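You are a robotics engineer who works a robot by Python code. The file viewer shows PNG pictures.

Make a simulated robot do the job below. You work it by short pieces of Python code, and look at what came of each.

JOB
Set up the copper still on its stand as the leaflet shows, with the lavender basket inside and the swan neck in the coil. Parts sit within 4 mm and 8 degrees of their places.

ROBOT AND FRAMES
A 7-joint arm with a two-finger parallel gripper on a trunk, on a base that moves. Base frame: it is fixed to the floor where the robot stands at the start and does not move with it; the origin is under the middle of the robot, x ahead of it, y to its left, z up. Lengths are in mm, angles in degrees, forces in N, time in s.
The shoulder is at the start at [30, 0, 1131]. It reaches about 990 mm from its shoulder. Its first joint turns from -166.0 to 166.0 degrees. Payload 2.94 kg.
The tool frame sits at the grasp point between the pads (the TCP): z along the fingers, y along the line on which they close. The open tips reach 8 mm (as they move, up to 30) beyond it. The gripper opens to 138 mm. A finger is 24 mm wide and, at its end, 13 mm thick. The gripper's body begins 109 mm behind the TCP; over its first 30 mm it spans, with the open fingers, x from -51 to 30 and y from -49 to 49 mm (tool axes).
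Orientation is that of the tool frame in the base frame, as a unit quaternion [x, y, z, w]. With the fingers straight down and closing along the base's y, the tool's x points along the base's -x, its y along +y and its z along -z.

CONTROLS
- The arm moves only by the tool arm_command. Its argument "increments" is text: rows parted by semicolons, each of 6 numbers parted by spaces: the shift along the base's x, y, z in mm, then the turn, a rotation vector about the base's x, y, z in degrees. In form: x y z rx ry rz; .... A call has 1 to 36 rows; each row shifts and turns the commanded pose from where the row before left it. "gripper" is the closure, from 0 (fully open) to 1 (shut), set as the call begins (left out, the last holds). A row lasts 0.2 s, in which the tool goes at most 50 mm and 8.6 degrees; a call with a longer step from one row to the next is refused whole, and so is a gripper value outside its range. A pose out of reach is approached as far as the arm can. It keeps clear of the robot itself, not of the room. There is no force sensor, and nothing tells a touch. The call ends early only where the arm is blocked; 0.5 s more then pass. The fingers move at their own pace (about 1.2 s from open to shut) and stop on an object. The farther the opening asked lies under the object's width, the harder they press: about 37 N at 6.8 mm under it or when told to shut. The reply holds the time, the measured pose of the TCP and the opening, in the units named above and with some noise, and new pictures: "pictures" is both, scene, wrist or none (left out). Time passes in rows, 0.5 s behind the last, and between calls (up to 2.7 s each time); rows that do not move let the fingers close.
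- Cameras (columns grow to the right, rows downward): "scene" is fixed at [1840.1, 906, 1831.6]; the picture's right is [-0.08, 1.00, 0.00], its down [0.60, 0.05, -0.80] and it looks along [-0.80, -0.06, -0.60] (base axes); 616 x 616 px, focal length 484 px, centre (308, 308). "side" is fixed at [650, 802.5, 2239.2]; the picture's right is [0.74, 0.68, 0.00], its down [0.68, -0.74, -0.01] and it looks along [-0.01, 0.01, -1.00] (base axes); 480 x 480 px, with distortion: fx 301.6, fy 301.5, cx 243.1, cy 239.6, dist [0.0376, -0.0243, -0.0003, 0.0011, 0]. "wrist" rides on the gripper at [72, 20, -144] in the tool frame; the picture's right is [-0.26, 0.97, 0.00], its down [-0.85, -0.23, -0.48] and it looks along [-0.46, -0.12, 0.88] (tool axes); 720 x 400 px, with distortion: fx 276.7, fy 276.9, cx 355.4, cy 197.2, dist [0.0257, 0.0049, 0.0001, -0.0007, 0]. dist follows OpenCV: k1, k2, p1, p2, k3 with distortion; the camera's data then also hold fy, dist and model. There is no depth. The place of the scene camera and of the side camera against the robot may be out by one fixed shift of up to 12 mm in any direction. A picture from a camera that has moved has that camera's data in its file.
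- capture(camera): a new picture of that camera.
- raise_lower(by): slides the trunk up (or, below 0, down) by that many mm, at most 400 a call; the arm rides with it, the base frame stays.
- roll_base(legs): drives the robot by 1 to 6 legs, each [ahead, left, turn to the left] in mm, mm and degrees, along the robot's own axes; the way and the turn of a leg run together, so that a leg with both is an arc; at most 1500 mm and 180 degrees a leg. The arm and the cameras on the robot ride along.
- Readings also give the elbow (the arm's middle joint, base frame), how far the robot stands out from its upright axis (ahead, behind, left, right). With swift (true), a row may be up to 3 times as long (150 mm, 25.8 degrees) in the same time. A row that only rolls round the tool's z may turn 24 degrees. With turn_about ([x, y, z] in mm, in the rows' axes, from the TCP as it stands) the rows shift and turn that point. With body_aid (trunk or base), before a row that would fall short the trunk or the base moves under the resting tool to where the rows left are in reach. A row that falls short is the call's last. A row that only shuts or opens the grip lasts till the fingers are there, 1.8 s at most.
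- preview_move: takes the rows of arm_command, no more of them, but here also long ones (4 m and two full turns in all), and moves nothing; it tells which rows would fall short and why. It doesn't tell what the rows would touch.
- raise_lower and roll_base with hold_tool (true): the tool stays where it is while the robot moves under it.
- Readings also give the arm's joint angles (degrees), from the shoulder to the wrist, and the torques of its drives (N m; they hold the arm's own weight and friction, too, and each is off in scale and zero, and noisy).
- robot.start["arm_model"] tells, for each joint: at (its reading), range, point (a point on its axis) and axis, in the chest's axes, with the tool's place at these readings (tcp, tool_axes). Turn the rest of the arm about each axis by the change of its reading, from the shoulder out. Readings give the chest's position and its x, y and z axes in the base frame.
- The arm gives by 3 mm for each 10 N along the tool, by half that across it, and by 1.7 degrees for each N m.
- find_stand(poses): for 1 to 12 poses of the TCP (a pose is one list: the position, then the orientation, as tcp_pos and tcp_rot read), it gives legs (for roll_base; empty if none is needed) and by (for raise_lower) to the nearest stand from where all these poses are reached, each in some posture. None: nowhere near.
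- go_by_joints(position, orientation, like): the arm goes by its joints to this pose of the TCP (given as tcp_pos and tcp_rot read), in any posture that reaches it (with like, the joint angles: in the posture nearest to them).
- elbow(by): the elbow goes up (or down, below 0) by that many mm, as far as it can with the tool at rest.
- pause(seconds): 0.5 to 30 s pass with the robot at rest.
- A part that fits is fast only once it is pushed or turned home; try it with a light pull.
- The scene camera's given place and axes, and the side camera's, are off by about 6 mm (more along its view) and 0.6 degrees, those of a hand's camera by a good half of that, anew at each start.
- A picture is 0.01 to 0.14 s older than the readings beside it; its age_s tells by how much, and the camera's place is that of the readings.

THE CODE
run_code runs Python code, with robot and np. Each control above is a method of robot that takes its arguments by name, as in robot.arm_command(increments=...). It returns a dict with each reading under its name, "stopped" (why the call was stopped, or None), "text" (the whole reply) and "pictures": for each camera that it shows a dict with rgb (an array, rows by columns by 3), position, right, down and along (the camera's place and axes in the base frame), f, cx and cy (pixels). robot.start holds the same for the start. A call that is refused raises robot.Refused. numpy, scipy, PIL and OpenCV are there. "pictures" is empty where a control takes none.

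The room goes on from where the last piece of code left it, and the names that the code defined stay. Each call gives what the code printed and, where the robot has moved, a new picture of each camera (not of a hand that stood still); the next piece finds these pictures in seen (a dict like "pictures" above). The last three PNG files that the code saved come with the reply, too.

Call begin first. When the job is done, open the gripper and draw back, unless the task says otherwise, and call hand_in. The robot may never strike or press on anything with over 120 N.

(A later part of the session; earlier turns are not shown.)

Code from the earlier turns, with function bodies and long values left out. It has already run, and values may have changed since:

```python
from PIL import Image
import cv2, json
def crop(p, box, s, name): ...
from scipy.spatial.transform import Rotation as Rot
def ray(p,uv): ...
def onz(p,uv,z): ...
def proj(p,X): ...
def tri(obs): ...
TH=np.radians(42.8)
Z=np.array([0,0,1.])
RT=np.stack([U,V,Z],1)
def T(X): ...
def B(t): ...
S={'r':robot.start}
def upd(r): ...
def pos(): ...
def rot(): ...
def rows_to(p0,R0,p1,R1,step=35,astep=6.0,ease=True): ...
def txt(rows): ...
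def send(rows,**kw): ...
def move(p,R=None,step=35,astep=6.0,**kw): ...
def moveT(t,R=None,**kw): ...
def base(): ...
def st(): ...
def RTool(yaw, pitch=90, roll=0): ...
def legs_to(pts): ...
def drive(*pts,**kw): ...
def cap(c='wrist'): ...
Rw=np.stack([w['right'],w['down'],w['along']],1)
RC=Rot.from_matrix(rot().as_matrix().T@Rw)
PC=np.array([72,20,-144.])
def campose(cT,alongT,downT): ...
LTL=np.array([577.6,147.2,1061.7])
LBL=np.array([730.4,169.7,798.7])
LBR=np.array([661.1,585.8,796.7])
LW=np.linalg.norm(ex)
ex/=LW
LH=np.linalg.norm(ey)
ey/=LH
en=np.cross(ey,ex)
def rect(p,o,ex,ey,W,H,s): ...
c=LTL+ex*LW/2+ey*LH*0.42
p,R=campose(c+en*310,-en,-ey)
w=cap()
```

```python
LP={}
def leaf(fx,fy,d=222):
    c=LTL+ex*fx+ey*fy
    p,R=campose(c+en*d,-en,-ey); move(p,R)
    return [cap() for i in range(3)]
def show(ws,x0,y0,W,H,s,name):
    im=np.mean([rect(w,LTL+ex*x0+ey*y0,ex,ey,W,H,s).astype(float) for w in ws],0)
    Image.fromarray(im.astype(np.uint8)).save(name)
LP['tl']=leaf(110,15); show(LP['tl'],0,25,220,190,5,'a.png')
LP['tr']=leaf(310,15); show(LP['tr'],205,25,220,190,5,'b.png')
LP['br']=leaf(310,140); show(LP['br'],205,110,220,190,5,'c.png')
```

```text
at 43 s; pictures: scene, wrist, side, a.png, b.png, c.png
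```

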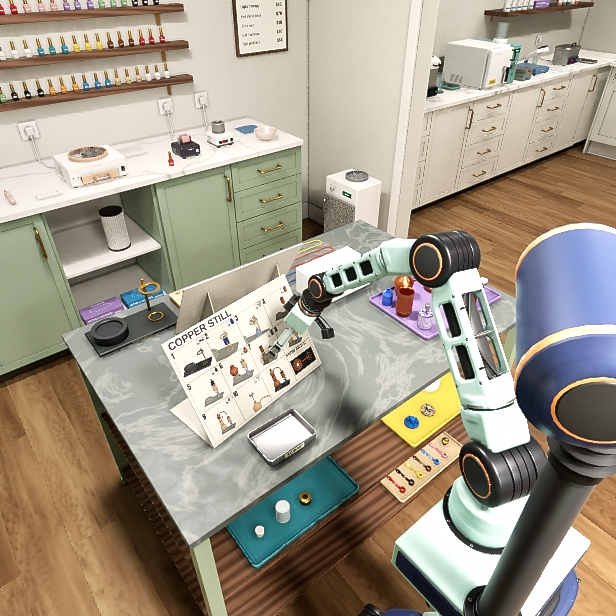

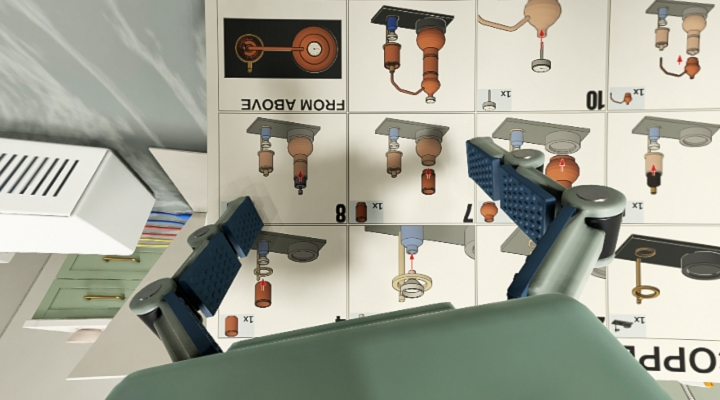

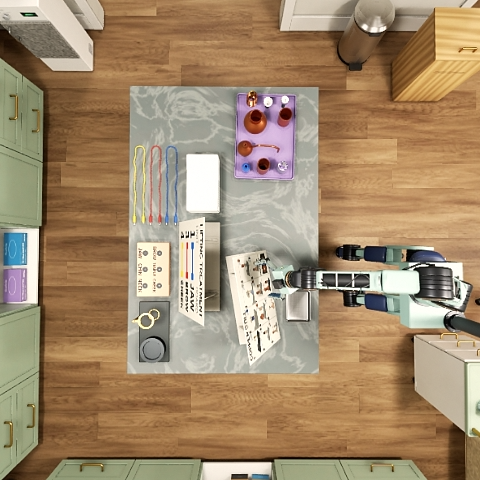

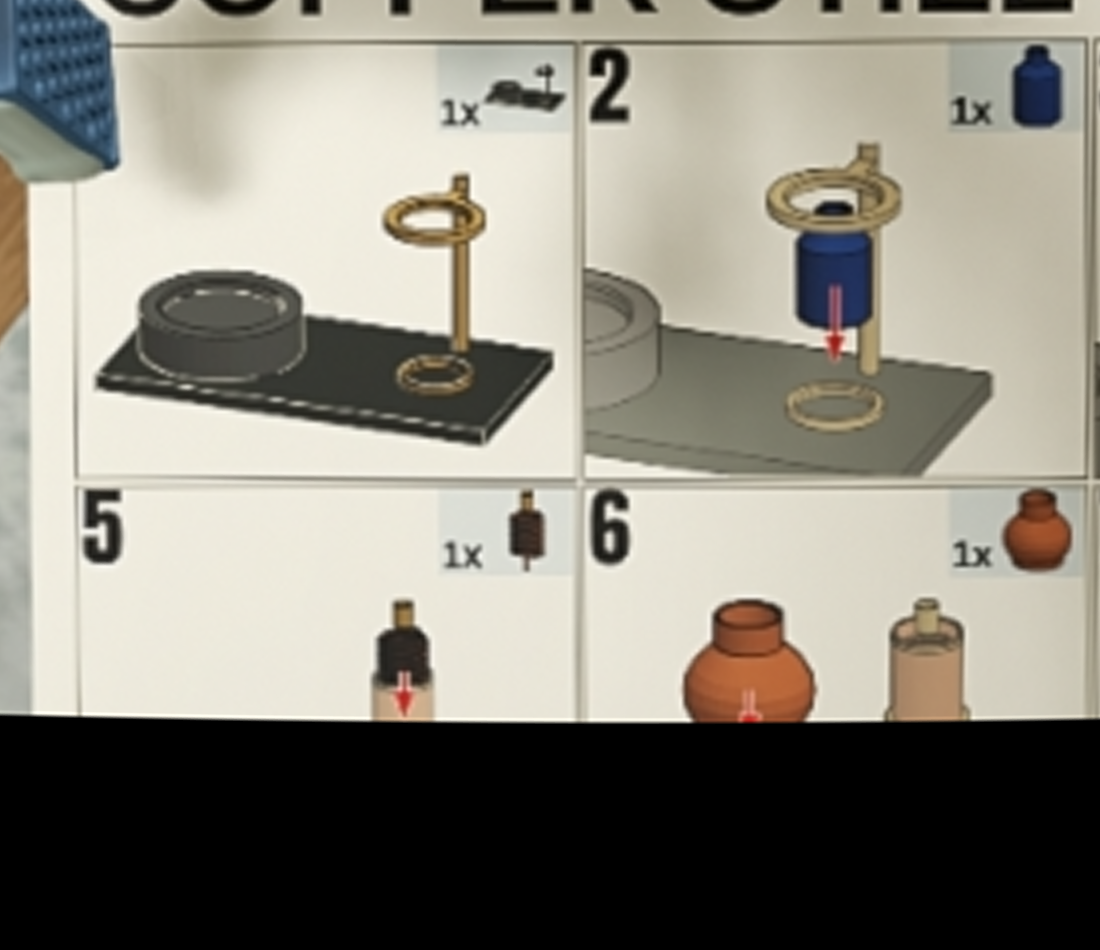

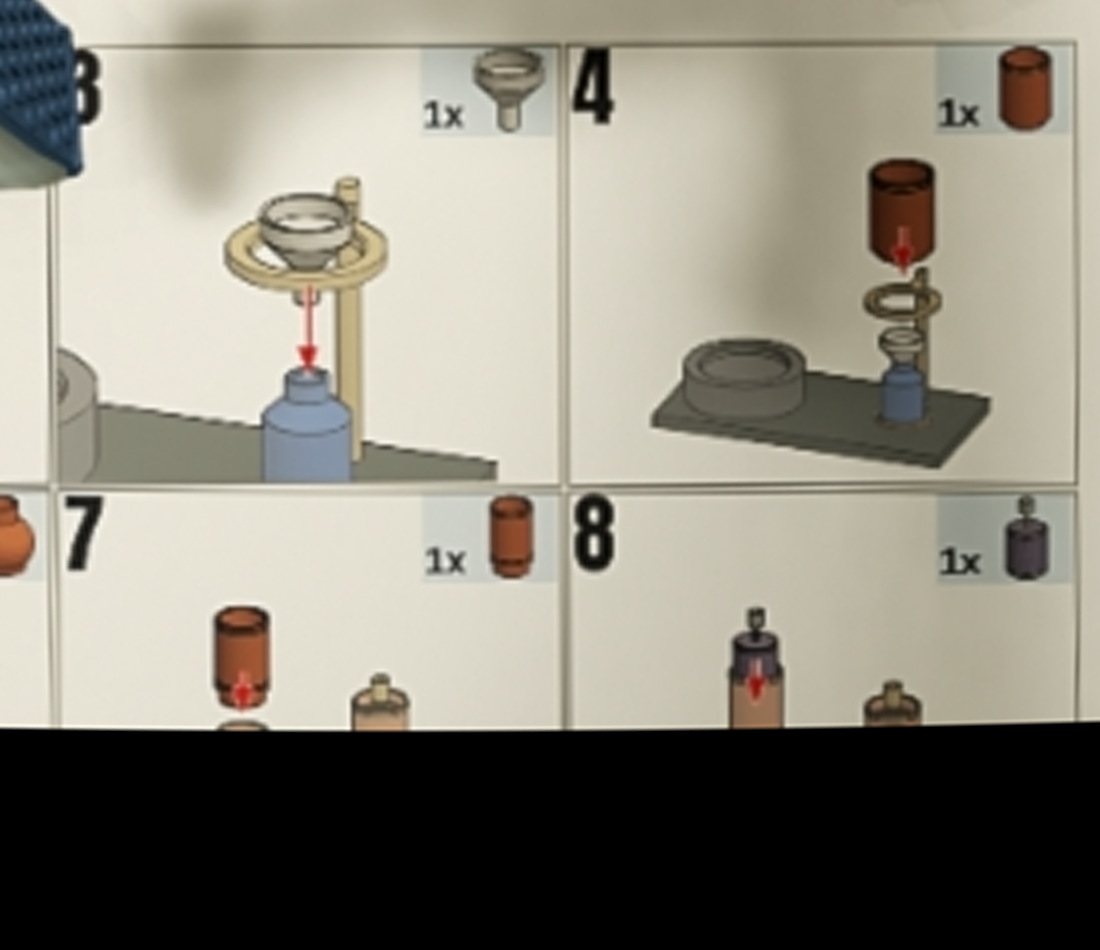

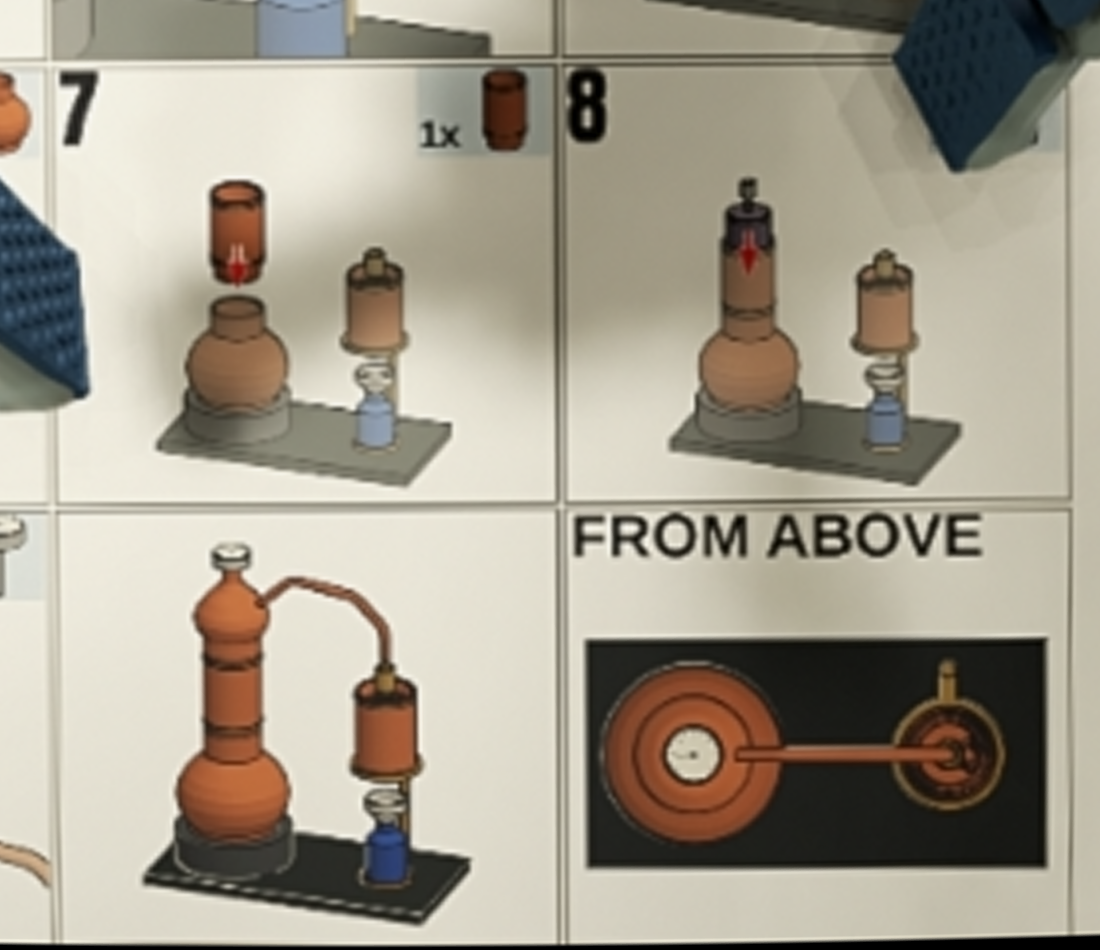

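```python
LP['bl']=leaf(110,140); show(LP['bl'],0,110,220,190,5,'a.png')
show(LP['br'],315,225,105,65,10,'b.png')
moveT([880,400,1150],RTool(180,80))
drive((1300,800,180),(1290,1130,180))
st()
```

```text
move err [-1.   2.9  1.2]
base [1301.5  793.2  179.9] want (1300, 800, 180)
base [1288.2 1141.1  179.8] want (1290, 1130, 180)
t 55.4 tcpT [ 832.6 1099.  1147.7] w 138.1 base [1288.2 1141.1  179.8] chest z 1132.3
  toolx [0.984, 0.001, -0.177] toolz [-0.177, 0.001, -0.984] q [-12.3, 1.0, -6.0, 106.8, -1.3, 62.1, 6.8] out [489.0, 283.0, 293.0, 283.0]
at 55 s; pictures: scene, wrist, side, a.png, b.png
```

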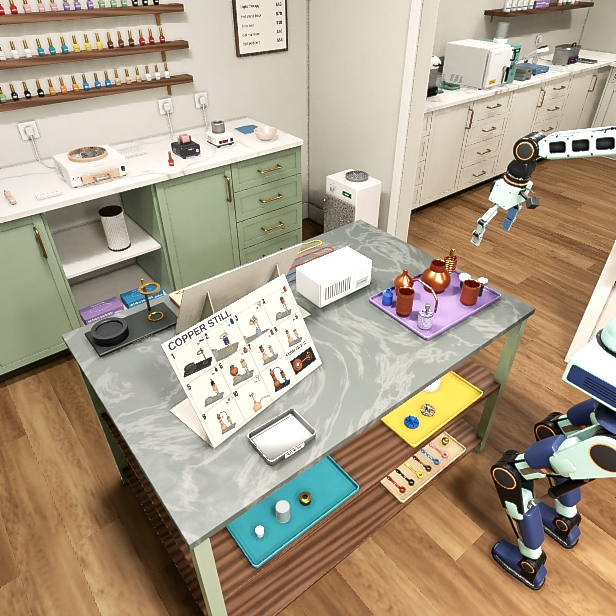

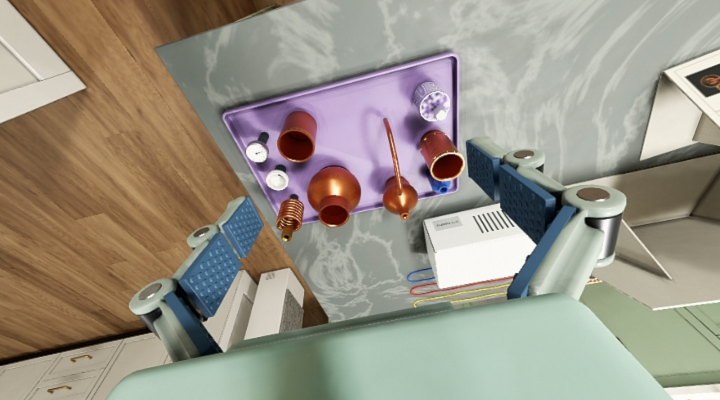

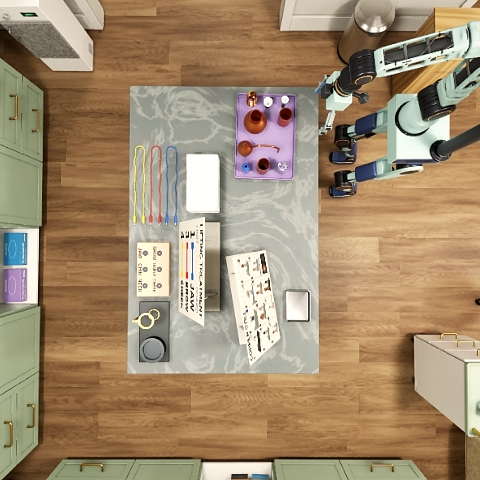

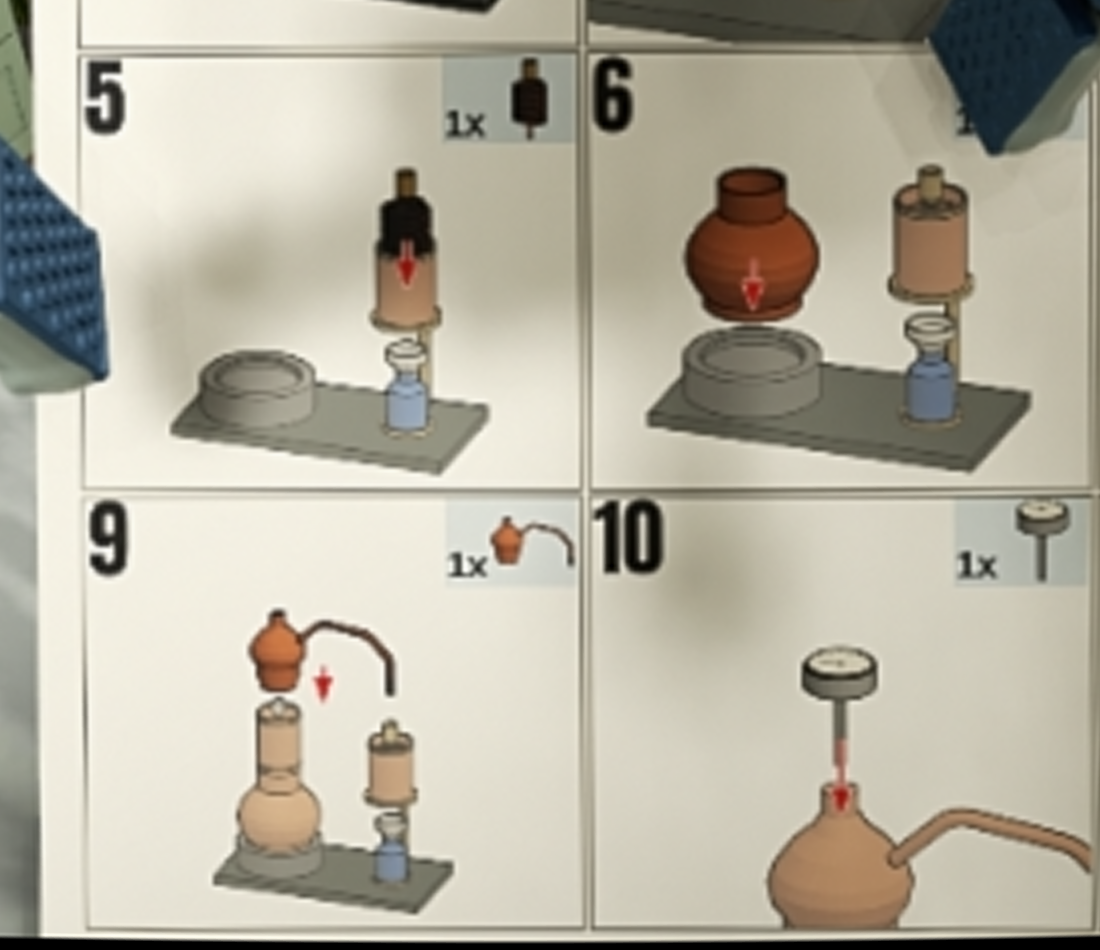

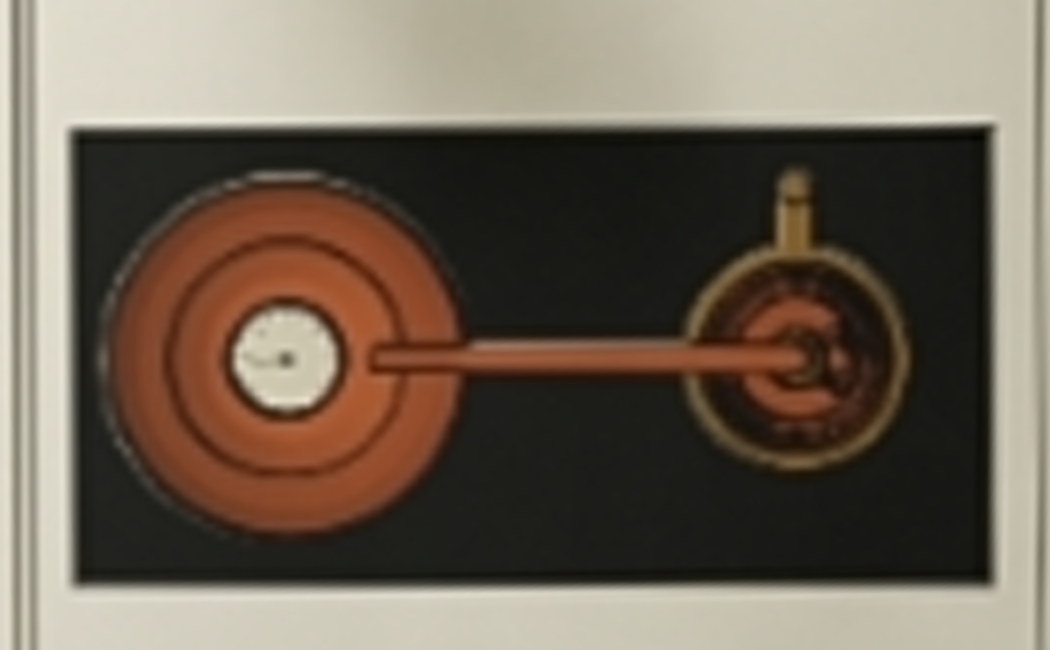

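```python
r=robot.capture(camera='wrist'); print(r.keys()); print(r['text'])
L=[robot.capture(camera='wrist') for i in range(8)]
print(np.std([x['pictures']['wrist']['position'] for x in L],0)*10, np.std([x['pictures']['wrist']['along'] for x in L],0)*1000)
for x in L: print(x.get('tcp_pos'),x.get('tcp_rot'),x['pictures']['wrist']['position'],x.get('time_s'))
print(robot.start['text'][-300:])
```

```text
dict_keys(['stopped', 'text', 'taken', 'pictures'])
taken
[0. 0. 0.] [0. 0. 0.]
None None [ 615.4 1403.8 1276.1] None
None None [ 615.4 1403.8 1276.1] None
None None [ 615.4 1403.8 1276.1] None
None None [ 615.4 1403.8 1276.1] None
None None [ 615.4 1403.8 1276.1] None
None None [ 615.4 1403.8 1276.1] None
None None [ 615.4 1403.8 1276.1] None
None None [ 615.4 1403.8 1276.1] None
0.39, -10.5, 0.52, -6.84, -0.03, 0.0, -0.02]
elbow: [127.1, -16.3, 1479.2]
trunk travel left (down, up): [-351.0, 103.0]
robot x, y, heading: [0.4, -2.1, 0.1]
stands out: [523.0, 283.0, 292.0, 283.0]
chest position: [-0.3, -0.1, 1130.8]
chest axes: [[1.0, 0.0, 0.0], [0.0, 1.0, 0.0], [0.0, 0.0, 1.0]]
at 55 s; pictures: none, as the robot has not moved
```

```python
np.set_printoptions(precision=2,suppress=True,linewidth=170)
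for i in range(6):
    r=upd(robot.pause(seconds=0.5)); w=cap()
    Rw=Rot.from_matrix(np.stack([w['right'],w['down'],w['along']],1))
    print(r['tcp_pos'],r['tcp_rot'],r['robot x, y, heading'],w['position'],w['along']*100, rot().inv().apply(w['position']-pos()), r['joint torques'])
```

```text
[531.5, 1353.7, 1147.7] [0.927, 0.364, -0.083, 0.032] [837.4, 1694.0, -137.4] [ 615.1 1404.  1276.1] [-53.32 -31.74 -78.42] [  71.22   19.87 -143.31] [0.32, -8.64, -0.19, -7.1, -0.06, -0.44, -0.04]
[531.5, 1353.8, 1147.7] [0.927, 0.364, -0.083, 0.032] [837.4, 1694.0, -137.4] [ 615.  1404.1 1276.1] [-53.32 -31.74 -78.42] [  71.15   19.8  -143.3 ] [0.38, -8.56, -0.15, -7.12, -0.09, -0.42, -0.03]
[531.5, 1353.8, 1147.7] [0.927, 0.364, -0.083, 0.032] [837.4, 1694.0, -137.4] [ 615.  1404.  1276.1] [-53.32 -31.74 -78.42] [  71.08   19.88 -143.29] [0.38, -8.53, -0.12, -7.07, -0.09, -0.41, -0.03]
[531.5, 1353.8, 1147.7] [0.927, 0.364, -0.083, 0.032] [837.4, 1694.0, -137.4] [ 615.  1404.  1276.1] [-53.32 -31.74 -78.42] [  71.08   19.88 -143.29] [0.31, -8.52, -0.12, -7.0, -0.11, -0.43, -0.01]
[531.5, 1353.8, 1147.7] [0.927, 0.364, -0.083, 0.032] [837.4, 1694.0, -137.4] [ 615.  1404.  1276.1] [-53.32 -31.74 -78.42] [  71.08   19.88 -143.29] [0.34, -8.54, -0.12, -7.14, -0.09, -0.42, -0.03]
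[531.5, 1353.8, 1147.7] [0.927, 0.364, -0.083, 0.032] [837.4, 1694.0, -137.4] [ 615.  1404.1 1276.1] [-53.32 -31.74 -78.42] [  71.15   19.8  -143.3 ] [0.42, -8.66, -0.17, -7.01, -0.06, -0.41, -0.04]
at 58 s; pictures: scene, wrist, side
```

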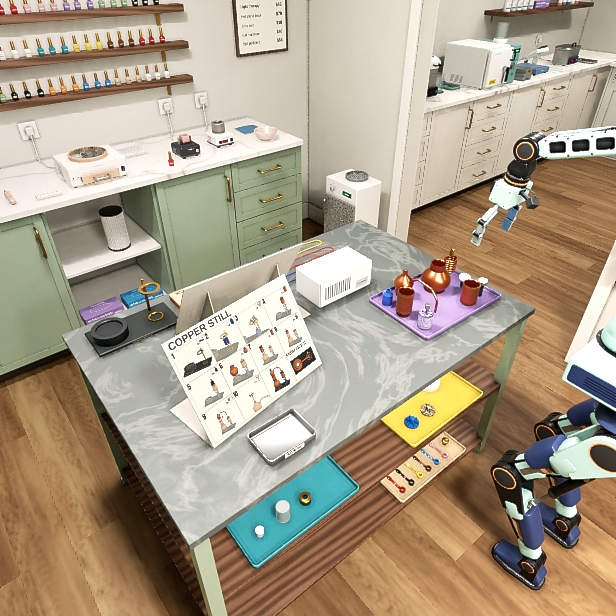

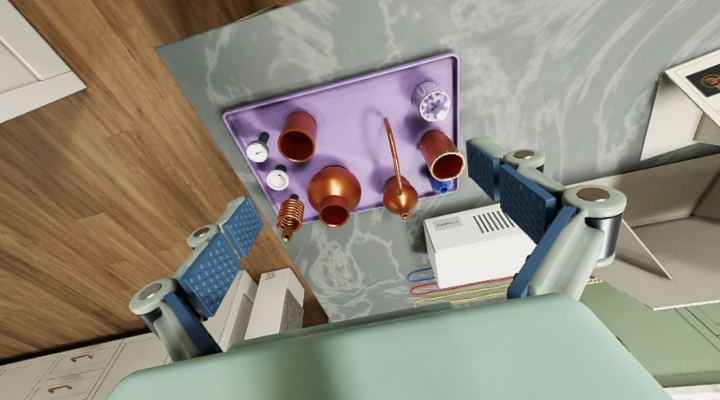

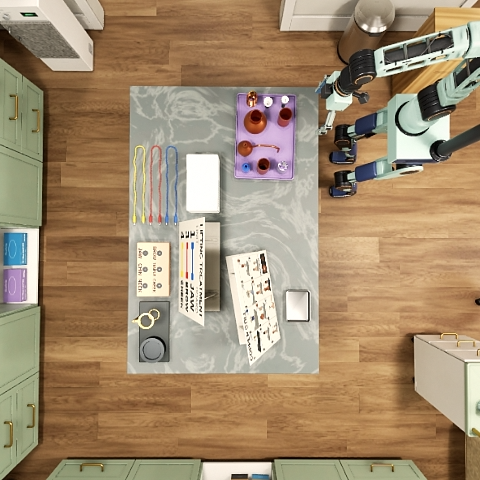

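```python
VIEWS={}
def snap(name=None,n=3,settle=0.5):
    if settle: upd(robot.pause(seconds=settle))
    ws=[cap() for i in range(n)]
    w=dict(ws[-1]); w['rgb']=np.mean([x['rgb'].astype(float) for x in ws],0).round().astype(np.uint8)
    w['tcp']=pos(); w['q']=np.array(S['r']['tcp_rot']); w['width']=S['r']['width']; w['base']=base(); w['joints']=S['r']['joint angles']
    if name: VIEWS[name]=w
    return w
def ok(p,R):
    t=robot.preview_move(increments=txt(rows_to(pos(),rot(),p,R,ease=False)[:36]))['text']
    if 'every row is in reach' not in t: print('PREVIEW:',t); return False
    return True
def go(t,R,**kw):
    if ok(B(t),R): moveT(t,R,**kw); return True
    return False
drive((1270,1080,180))
cal=[([720,1000,1060],RTool(180,90,0)),([720,900,1020],RTool(180,90,45)),([720,900,1020],RTool(180,90,90)),([760,920,1040],RTool(180,90,140)),
     ([720,1000,1020],RTool(180,90,60)),([720,850,1000],RTool(180,100,0)),([720,850,1020],RTool(180,90,-50)),([720,850,1020],RTool(180,90,-100)),([760,900,1050],RTool(180,90,-140)),([760,800,960],RTool(200,70,-20)),([680,780,930],RTool(200,90,0))]
for i,(t,R) in enumerate(cal):
    if go(t,R): snap('cal%d'%i); print(i,S['r']['joint angles'])
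def sheet(names,name,cols=3,s=0.6):
    ims=[cv2.resize(VIEWS[n]['rgb'],None,fx=s,fy=s,interpolation=cv2.INTER_AREA if s<1 else cv2.INTER_CUBIC) for n in names if n in VIEWS]
    while len(ims)%cols: ims.append(ims[0]*0)
    Image.fromarray(np.vstack([np.hstack(ims[i:i+cols]) for i in range(0,len(ims),cols)])).save(name)
sheet(['cal%d'%i for i in range(11)],'a.png')
```

```text
base [1274.76 1078.43 -179.8 ] want (1270, 1080, 180)
0 [-11.9, 26.9, -4.7, 86.3, 2.2, 66.7, 6.9]
1 [-26.7, 33.5, -11.4, 82.9, 7.2, 64.4, 59.0]
2 [-32.9, 34.1, -21.0, 83.4, 12.8, 64.5, 99.9]
3 [-42.3, 28.1, -32.7, 92.7, 16.8, 63.9, 145.5]
4 [-20.5, 29.6, -16.3, 89.8, 9.2, 61.6, 61.8]
5 [-21.7, 44.4, 0.1, 67.2, 3.6, 77.6, 21.0]
move err [0.56 3.87 0.2 ]
6 [-17.4, 36.7, 9.6, 77.1, -6.2, 66.8, -22.3]
7 [-10.6, 36.9, 20.3, 78.6, -13.1, 66.8, -67.4]
move err [-1.56  1.03 -2.5 ]
8 [1.5, 27.9, 30.1, 89.9, -15.0, 66.3, -108.2]
9 [-32.1, 26.8, 0.1, 107.9, -10.2, 26.0, 0.5]
move err [-1.43  1.73  2.3 ]
10 [-28.4, 53.3, -0.9, 61.8, 1.0, 64.9, 7.6]
at 96 s; pictures: scene, wrist, side, a.png
```

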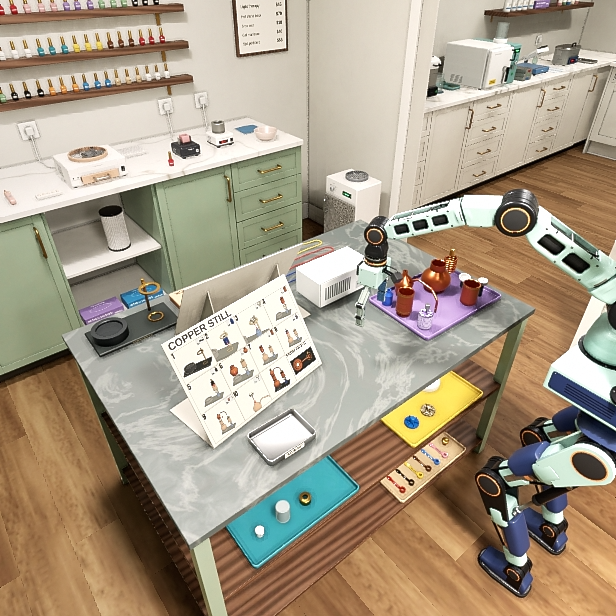

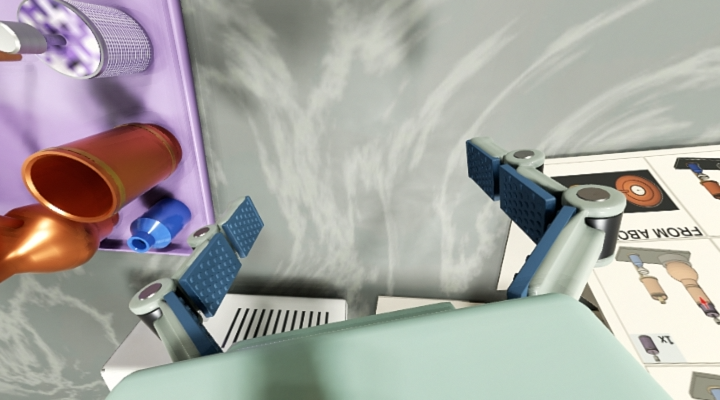

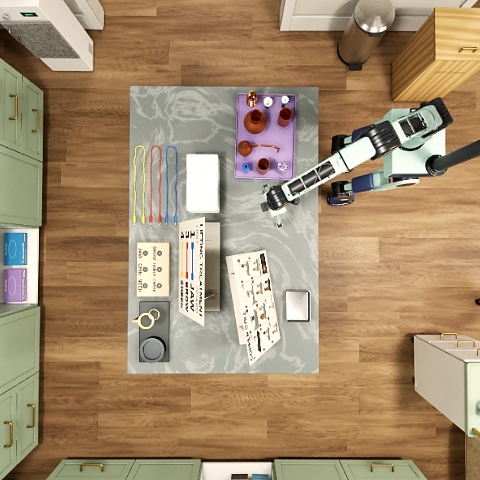

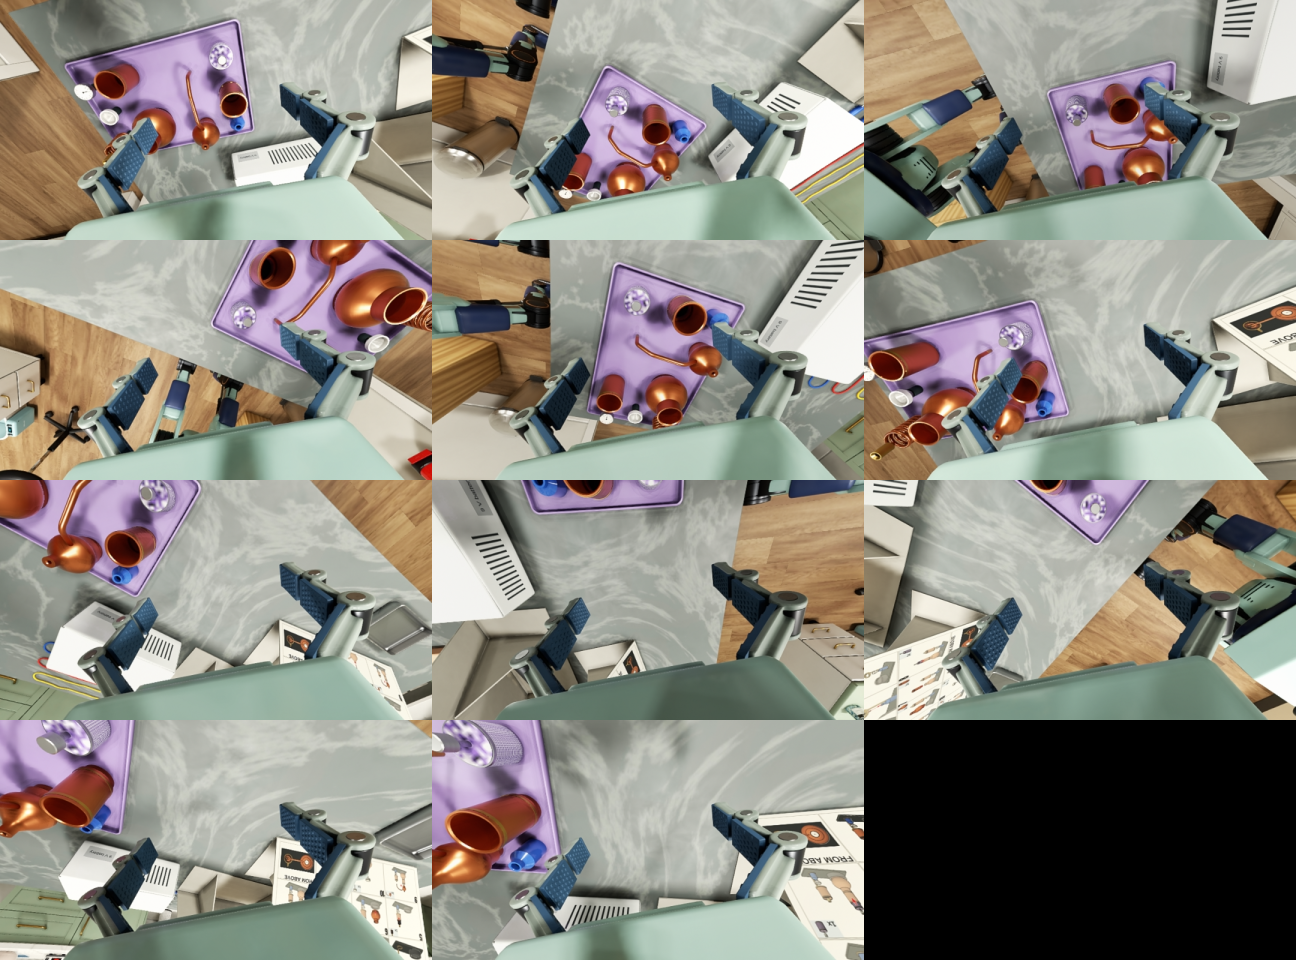

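```python
from scipy.optimize import least_squares
moveT([720,850,1030],RTool(180,90,0))
CAL=np.zeros(6)
def fix(w,c=None):
    c=CAL if c is None else c
    Rw=np.stack([w['right'],w['down'],w['along']],1); Rw=Rot.from_matrix(Rw).as_matrix()
    R2=Rw@Rot.from_rotvec(np.radians(c[3:6])).as_matrix()
    q=dict(w); q['position']=w['position']+Rw@c[:3]; q['right'],q['down'],q['along']=R2.T
    return q
gm=np.full((400,720),255,np.uint8)
cv2.fillPoly(gm,[np.array([(95,400),(125,290),(185,230),(248,188),(272,225),(228,335),(450,297),(500,285),(495,215),(460,180),(460,130),(550,143),(632,185),(625,290),(690,400)])],0)
def ortho(w,u0,v0,W,H,s,z,c=None):
    p=fix(w,c); xs,ys=np.meshgrid(np.arange(int(W*s))/s,np.arange(int(H*s))/s)
    X=B(np.stack([u0+xs.ravel(),v0+ys.ravel(),np.full(xs.size,z)],1))
    uv=proj(p,X).astype(np.float32).reshape(xs.shape+(2,))
    dep=((X-p['position'])@p['along']).reshape(xs.shape)
    xn=np.linalg.norm(X-p['position'],axis=1).reshape(xs.shape)
    m=(cv2.remap(gm,uv[...,0],uv[...,1],cv2.INTER_NEAREST)>0)&(dep>0.5*xn)
    return cv2.remap(p['rgb'],uv[...,0],uv[...,1],cv2.INTER_CUBIC),m
def hp(im):
    g=cv2.cvtColor(im,cv2.COLOR_RGB2GRAY).astype(np.float32); g=np.log(g+5)
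    return cv2.GaussianBlur(g,(0,0),1.0)-cv2.GaussianBlur(g,(0,0),6)
def matches(names,u0,v0,W,H,z,c=None,hw=22,sr=10):
    Os={}
    for n in names:
        im,m=ortho(VIEWS[n],u0,v0,W,H,1,z,c)
        hsv=cv2.cvtColor(im,cv2.COLOR_RGB2HSV); m=m&(hsv[...,1]<45)&(hsv[...,2]>70)&(hsv[...,2]<215)
        m=cv2.erode(m.astype(np.uint8),np.ones((2*hw+9,2*hw+9),np.uint8),borderValue=0)>0
        Os[n]=(hp(im),m)
    M=[]
    for i,a in enumerate(names):
        for b in names[i+1:]:
            for y in range(hw+sr,H-hw-sr,25):
                for x in range(hw+sr,W-hw-sr,25):
                    if not(Os[a][1][y,x] and Os[b][1][y,x]): continue
                    t=Os[a][0][y-hw:y+hw+1,x-hw:x+hw+1]
                    gy,gx=np.gradient(t); ev=np.linalg.eigvalsh([[np.mean(gx*gx),np.mean(gx*gy)],[np.mean(gx*gy),np.mean(gy*gy)]])
                    if ev[0]<0.2*ev[1] or t.std()<0.012: continue
                    r=cv2.matchTemplate(Os[b][0][y-hw-sr:y+hw+sr+1,x-hw-sr:x+hw+sr+1],t,cv2.TM_CCOEFF_NORMED)
                    _,mx,_,(px,py)=cv2.minMaxLoc(r)
                    if mx<0.8 or min(px,py)<1 or max(px,py)>2*sr-1: continue
                    g=np.array([r[py,px+1]-r[py,px-1],r[py+1,px]-r[py-1,px]])/2
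                    hxy=(r[py+1,px+1]+r[py-1,px-1]-r[py+1,px-1]-r[py-1,px+1])/4
                    Hs=np.array([[r[py,px+1]+r[py,px-1]-2*mx,hxy],[hxy,r[py+1,px]+r[py-1,px]-2*mx]])
                    d=-np.linalg.solve(Hs,g)
                    if np.abs(d).max()>1: continue
                    pa=proj(fix(VIEWS[a],c),B([u0+x,v0+y,z]))[0]; pb=proj(fix(VIEWS[b],c),B([u0+x+px-sr+d[0],v0+y+py-sr+d[1],z]))[0]
                    M.append((a,b,pa,pb))
    return M
def nrm(w,uv):
    K=np.array([[w['f'],0,w['cx']],[0,w.get('fy',w['f']),w['cy']],[0,0,1.]])
    x=cv2.undistortPoints(np.array(uv,float).reshape(-1,1,2),K,np.array(w.get('dist',np.zeros(5)),float))[:,0]
    return np.c_[x,np.ones(len(x))]
def solve(M,names,x0,perview=False):
    ia=np.array([names.index(m[0]) for m in M]);ib=np.array([names.index(m[1]) for m in M])
    w0=VIEWS[names[0]];na=nrm(w0,[m[2] for m in M]);nb=nrm(w0,[m[3] for m in M])
    def f(x):
        ps=[fix(VIEWS[n],x[:6]+(x[7+6*i:13+6*i] if perview else 0)) for i,n in enumerate(names)]
        Ps=np.array([p['position'] for p in ps]);Rs=np.array([np.stack([p['right'],p['down'],p['along']],1) for p in ps])
        def hit(i,n):
            d=np.einsum('kij,kj->ki',Rs[i],n);return Ps[i]+d*((x[6]-Ps[i][:,2])/d[:,2])[:,None]
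        r=(hit(ia,na)-hit(ib,nb))[:,:2].ravel()
        if perview: r=np.r_[r,(x[7:].reshape(-1,6)/np.array([.4,.4,.4,.08,.08,.08])).ravel()*0.5]
        return r
    s=least_squares(f,np.r_[x0[:7],np.zeros(6*len(names) if perview else 0)],loss='soft_l1',f_scale=0.6)
    return s
names=['cal%d'%i for i in range(11)]
x=np.r_[np.zeros(6),785]
for it in range(2):
    M=matches(names,400,590,505,770,x[6],x[:6]); s=solve(M,names,x); x=s.x
    print(len(M),x,np.median(np.abs(s.fun)),np.std(s.fun))
s=solve(M,names,x,True);print(s.x[:7],np.median(np.abs(s.fun)));print(s.x[7:].reshape(-1,6))
```

```text
move err [ 2.76 -1.23 -0.3 ]
1105 [  0.13  -1.21  -6.42  -0.27   0.13  -0.15 797.96] 0.5895994761505108 0.8503862337155647
1197 [ -0.04  -0.78  -6.88  -0.24   0.14  -0.13 798.57] 0.6097400665865393 0.8836711387325665
[ -1.59   0.14  -6.22  -0.11   0.24   0.26 799.79] 0.0753261395642593
[[ 0.06  0.11  0.1   0.02  0.04 -0.08]
 [ 0.17 -0.05  0.08 -0.02 -0.12 -0.05]
 [ 0.24  0.24 -0.05 -0.05  0.1   0.02]
 [-0.03 -0.06 -0.47  0.06 -0.01  0.02]
 [-0.42 -0.23 -0.28  0.04 -0.11 -0.  ]
 [ 0.73 -0.28  1.11  0.11 -0.    0.03]
 [ 0.12 -0.59 -0.38 -0.04 -0.05  0.03]
 [ 0.52 -0.06  0.77 -0.02  0.02 -0.07]
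 [-0.12  0.4  -0.32 -0.08 -0.05 -0.04]
 [-0.97  0.18 -0.27 -0.01  0.04  0.03]
 [-0.83  0.22  0.71  0.02  0.15  0.11]]
at 98 s; pictures: scene, wrist, side
```

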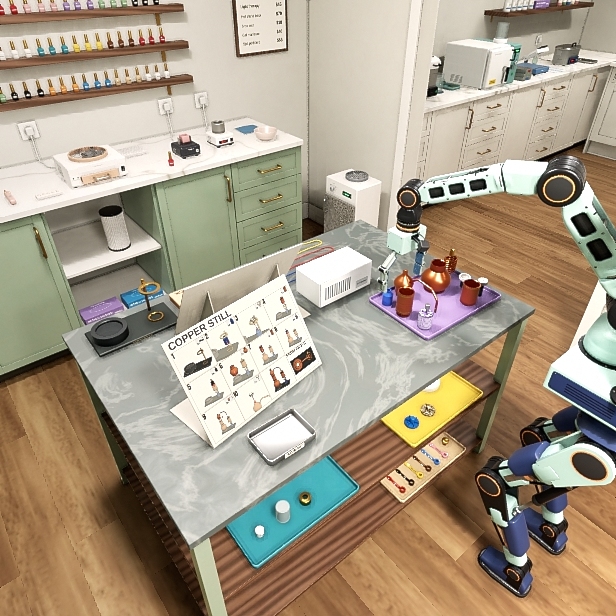

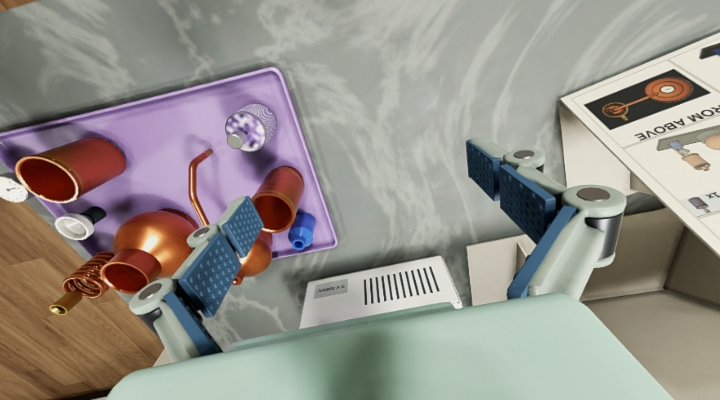

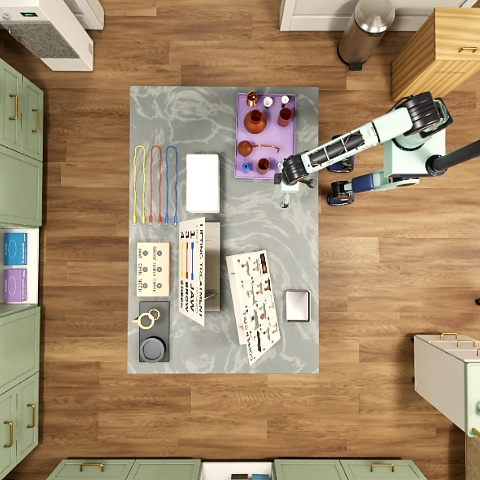

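```python
CAL=np.array([-0.8,-0.4,-6.5,-0.18,0.19,0.0])
def grip(g,n=1):
    return upd(robot.arm_command(increments='; '.join(['0 0 0 0 0 0']*n),gripper=float(g)))
go([720,800,1030],RTool(180,95,0))
for g in [0,0.25,0.5,0.7,0.85,1.0]:
    grip(g); w=snap('g%g'%g); print(g,w['width'])
def cropv(n,box,s): 
    im=VIEWS[n]['rgb'] if isinstance(n,str) else n['rgb']
    return cv2.resize(im[box[1]:box[3],box[0]:box[2]],None,fx=s,fy=s,interpolation=cv2.INTER_CUBIC)
Image.fromarray(np.vstack([np.hstack([cropv('g%g'%g,(120,90,640,350),1.4) for g in gs]) for gs in [(0,.25),(.5,.7),(.85,1)]])).save('a.png')
Image.fromarray(np.hstack([cropv('g0',(160,180,290,330),5),cropv('g0',(450,120,580,270),5)])).save('b.png')
Image.fromarray(np.hstack([cropv('g0.7',(250,120,450,320),4),cropv('g1',(290,120,450,320),4)])).save('c.png')
grip(0)
```

```text
0 138.1
0.25 104.2
0.5 69.0
0.7 40.5
0.85 20.9
1.0 0.1
at 108 s; pictures: scene, wrist, side, a.png, b.png, c.png
```

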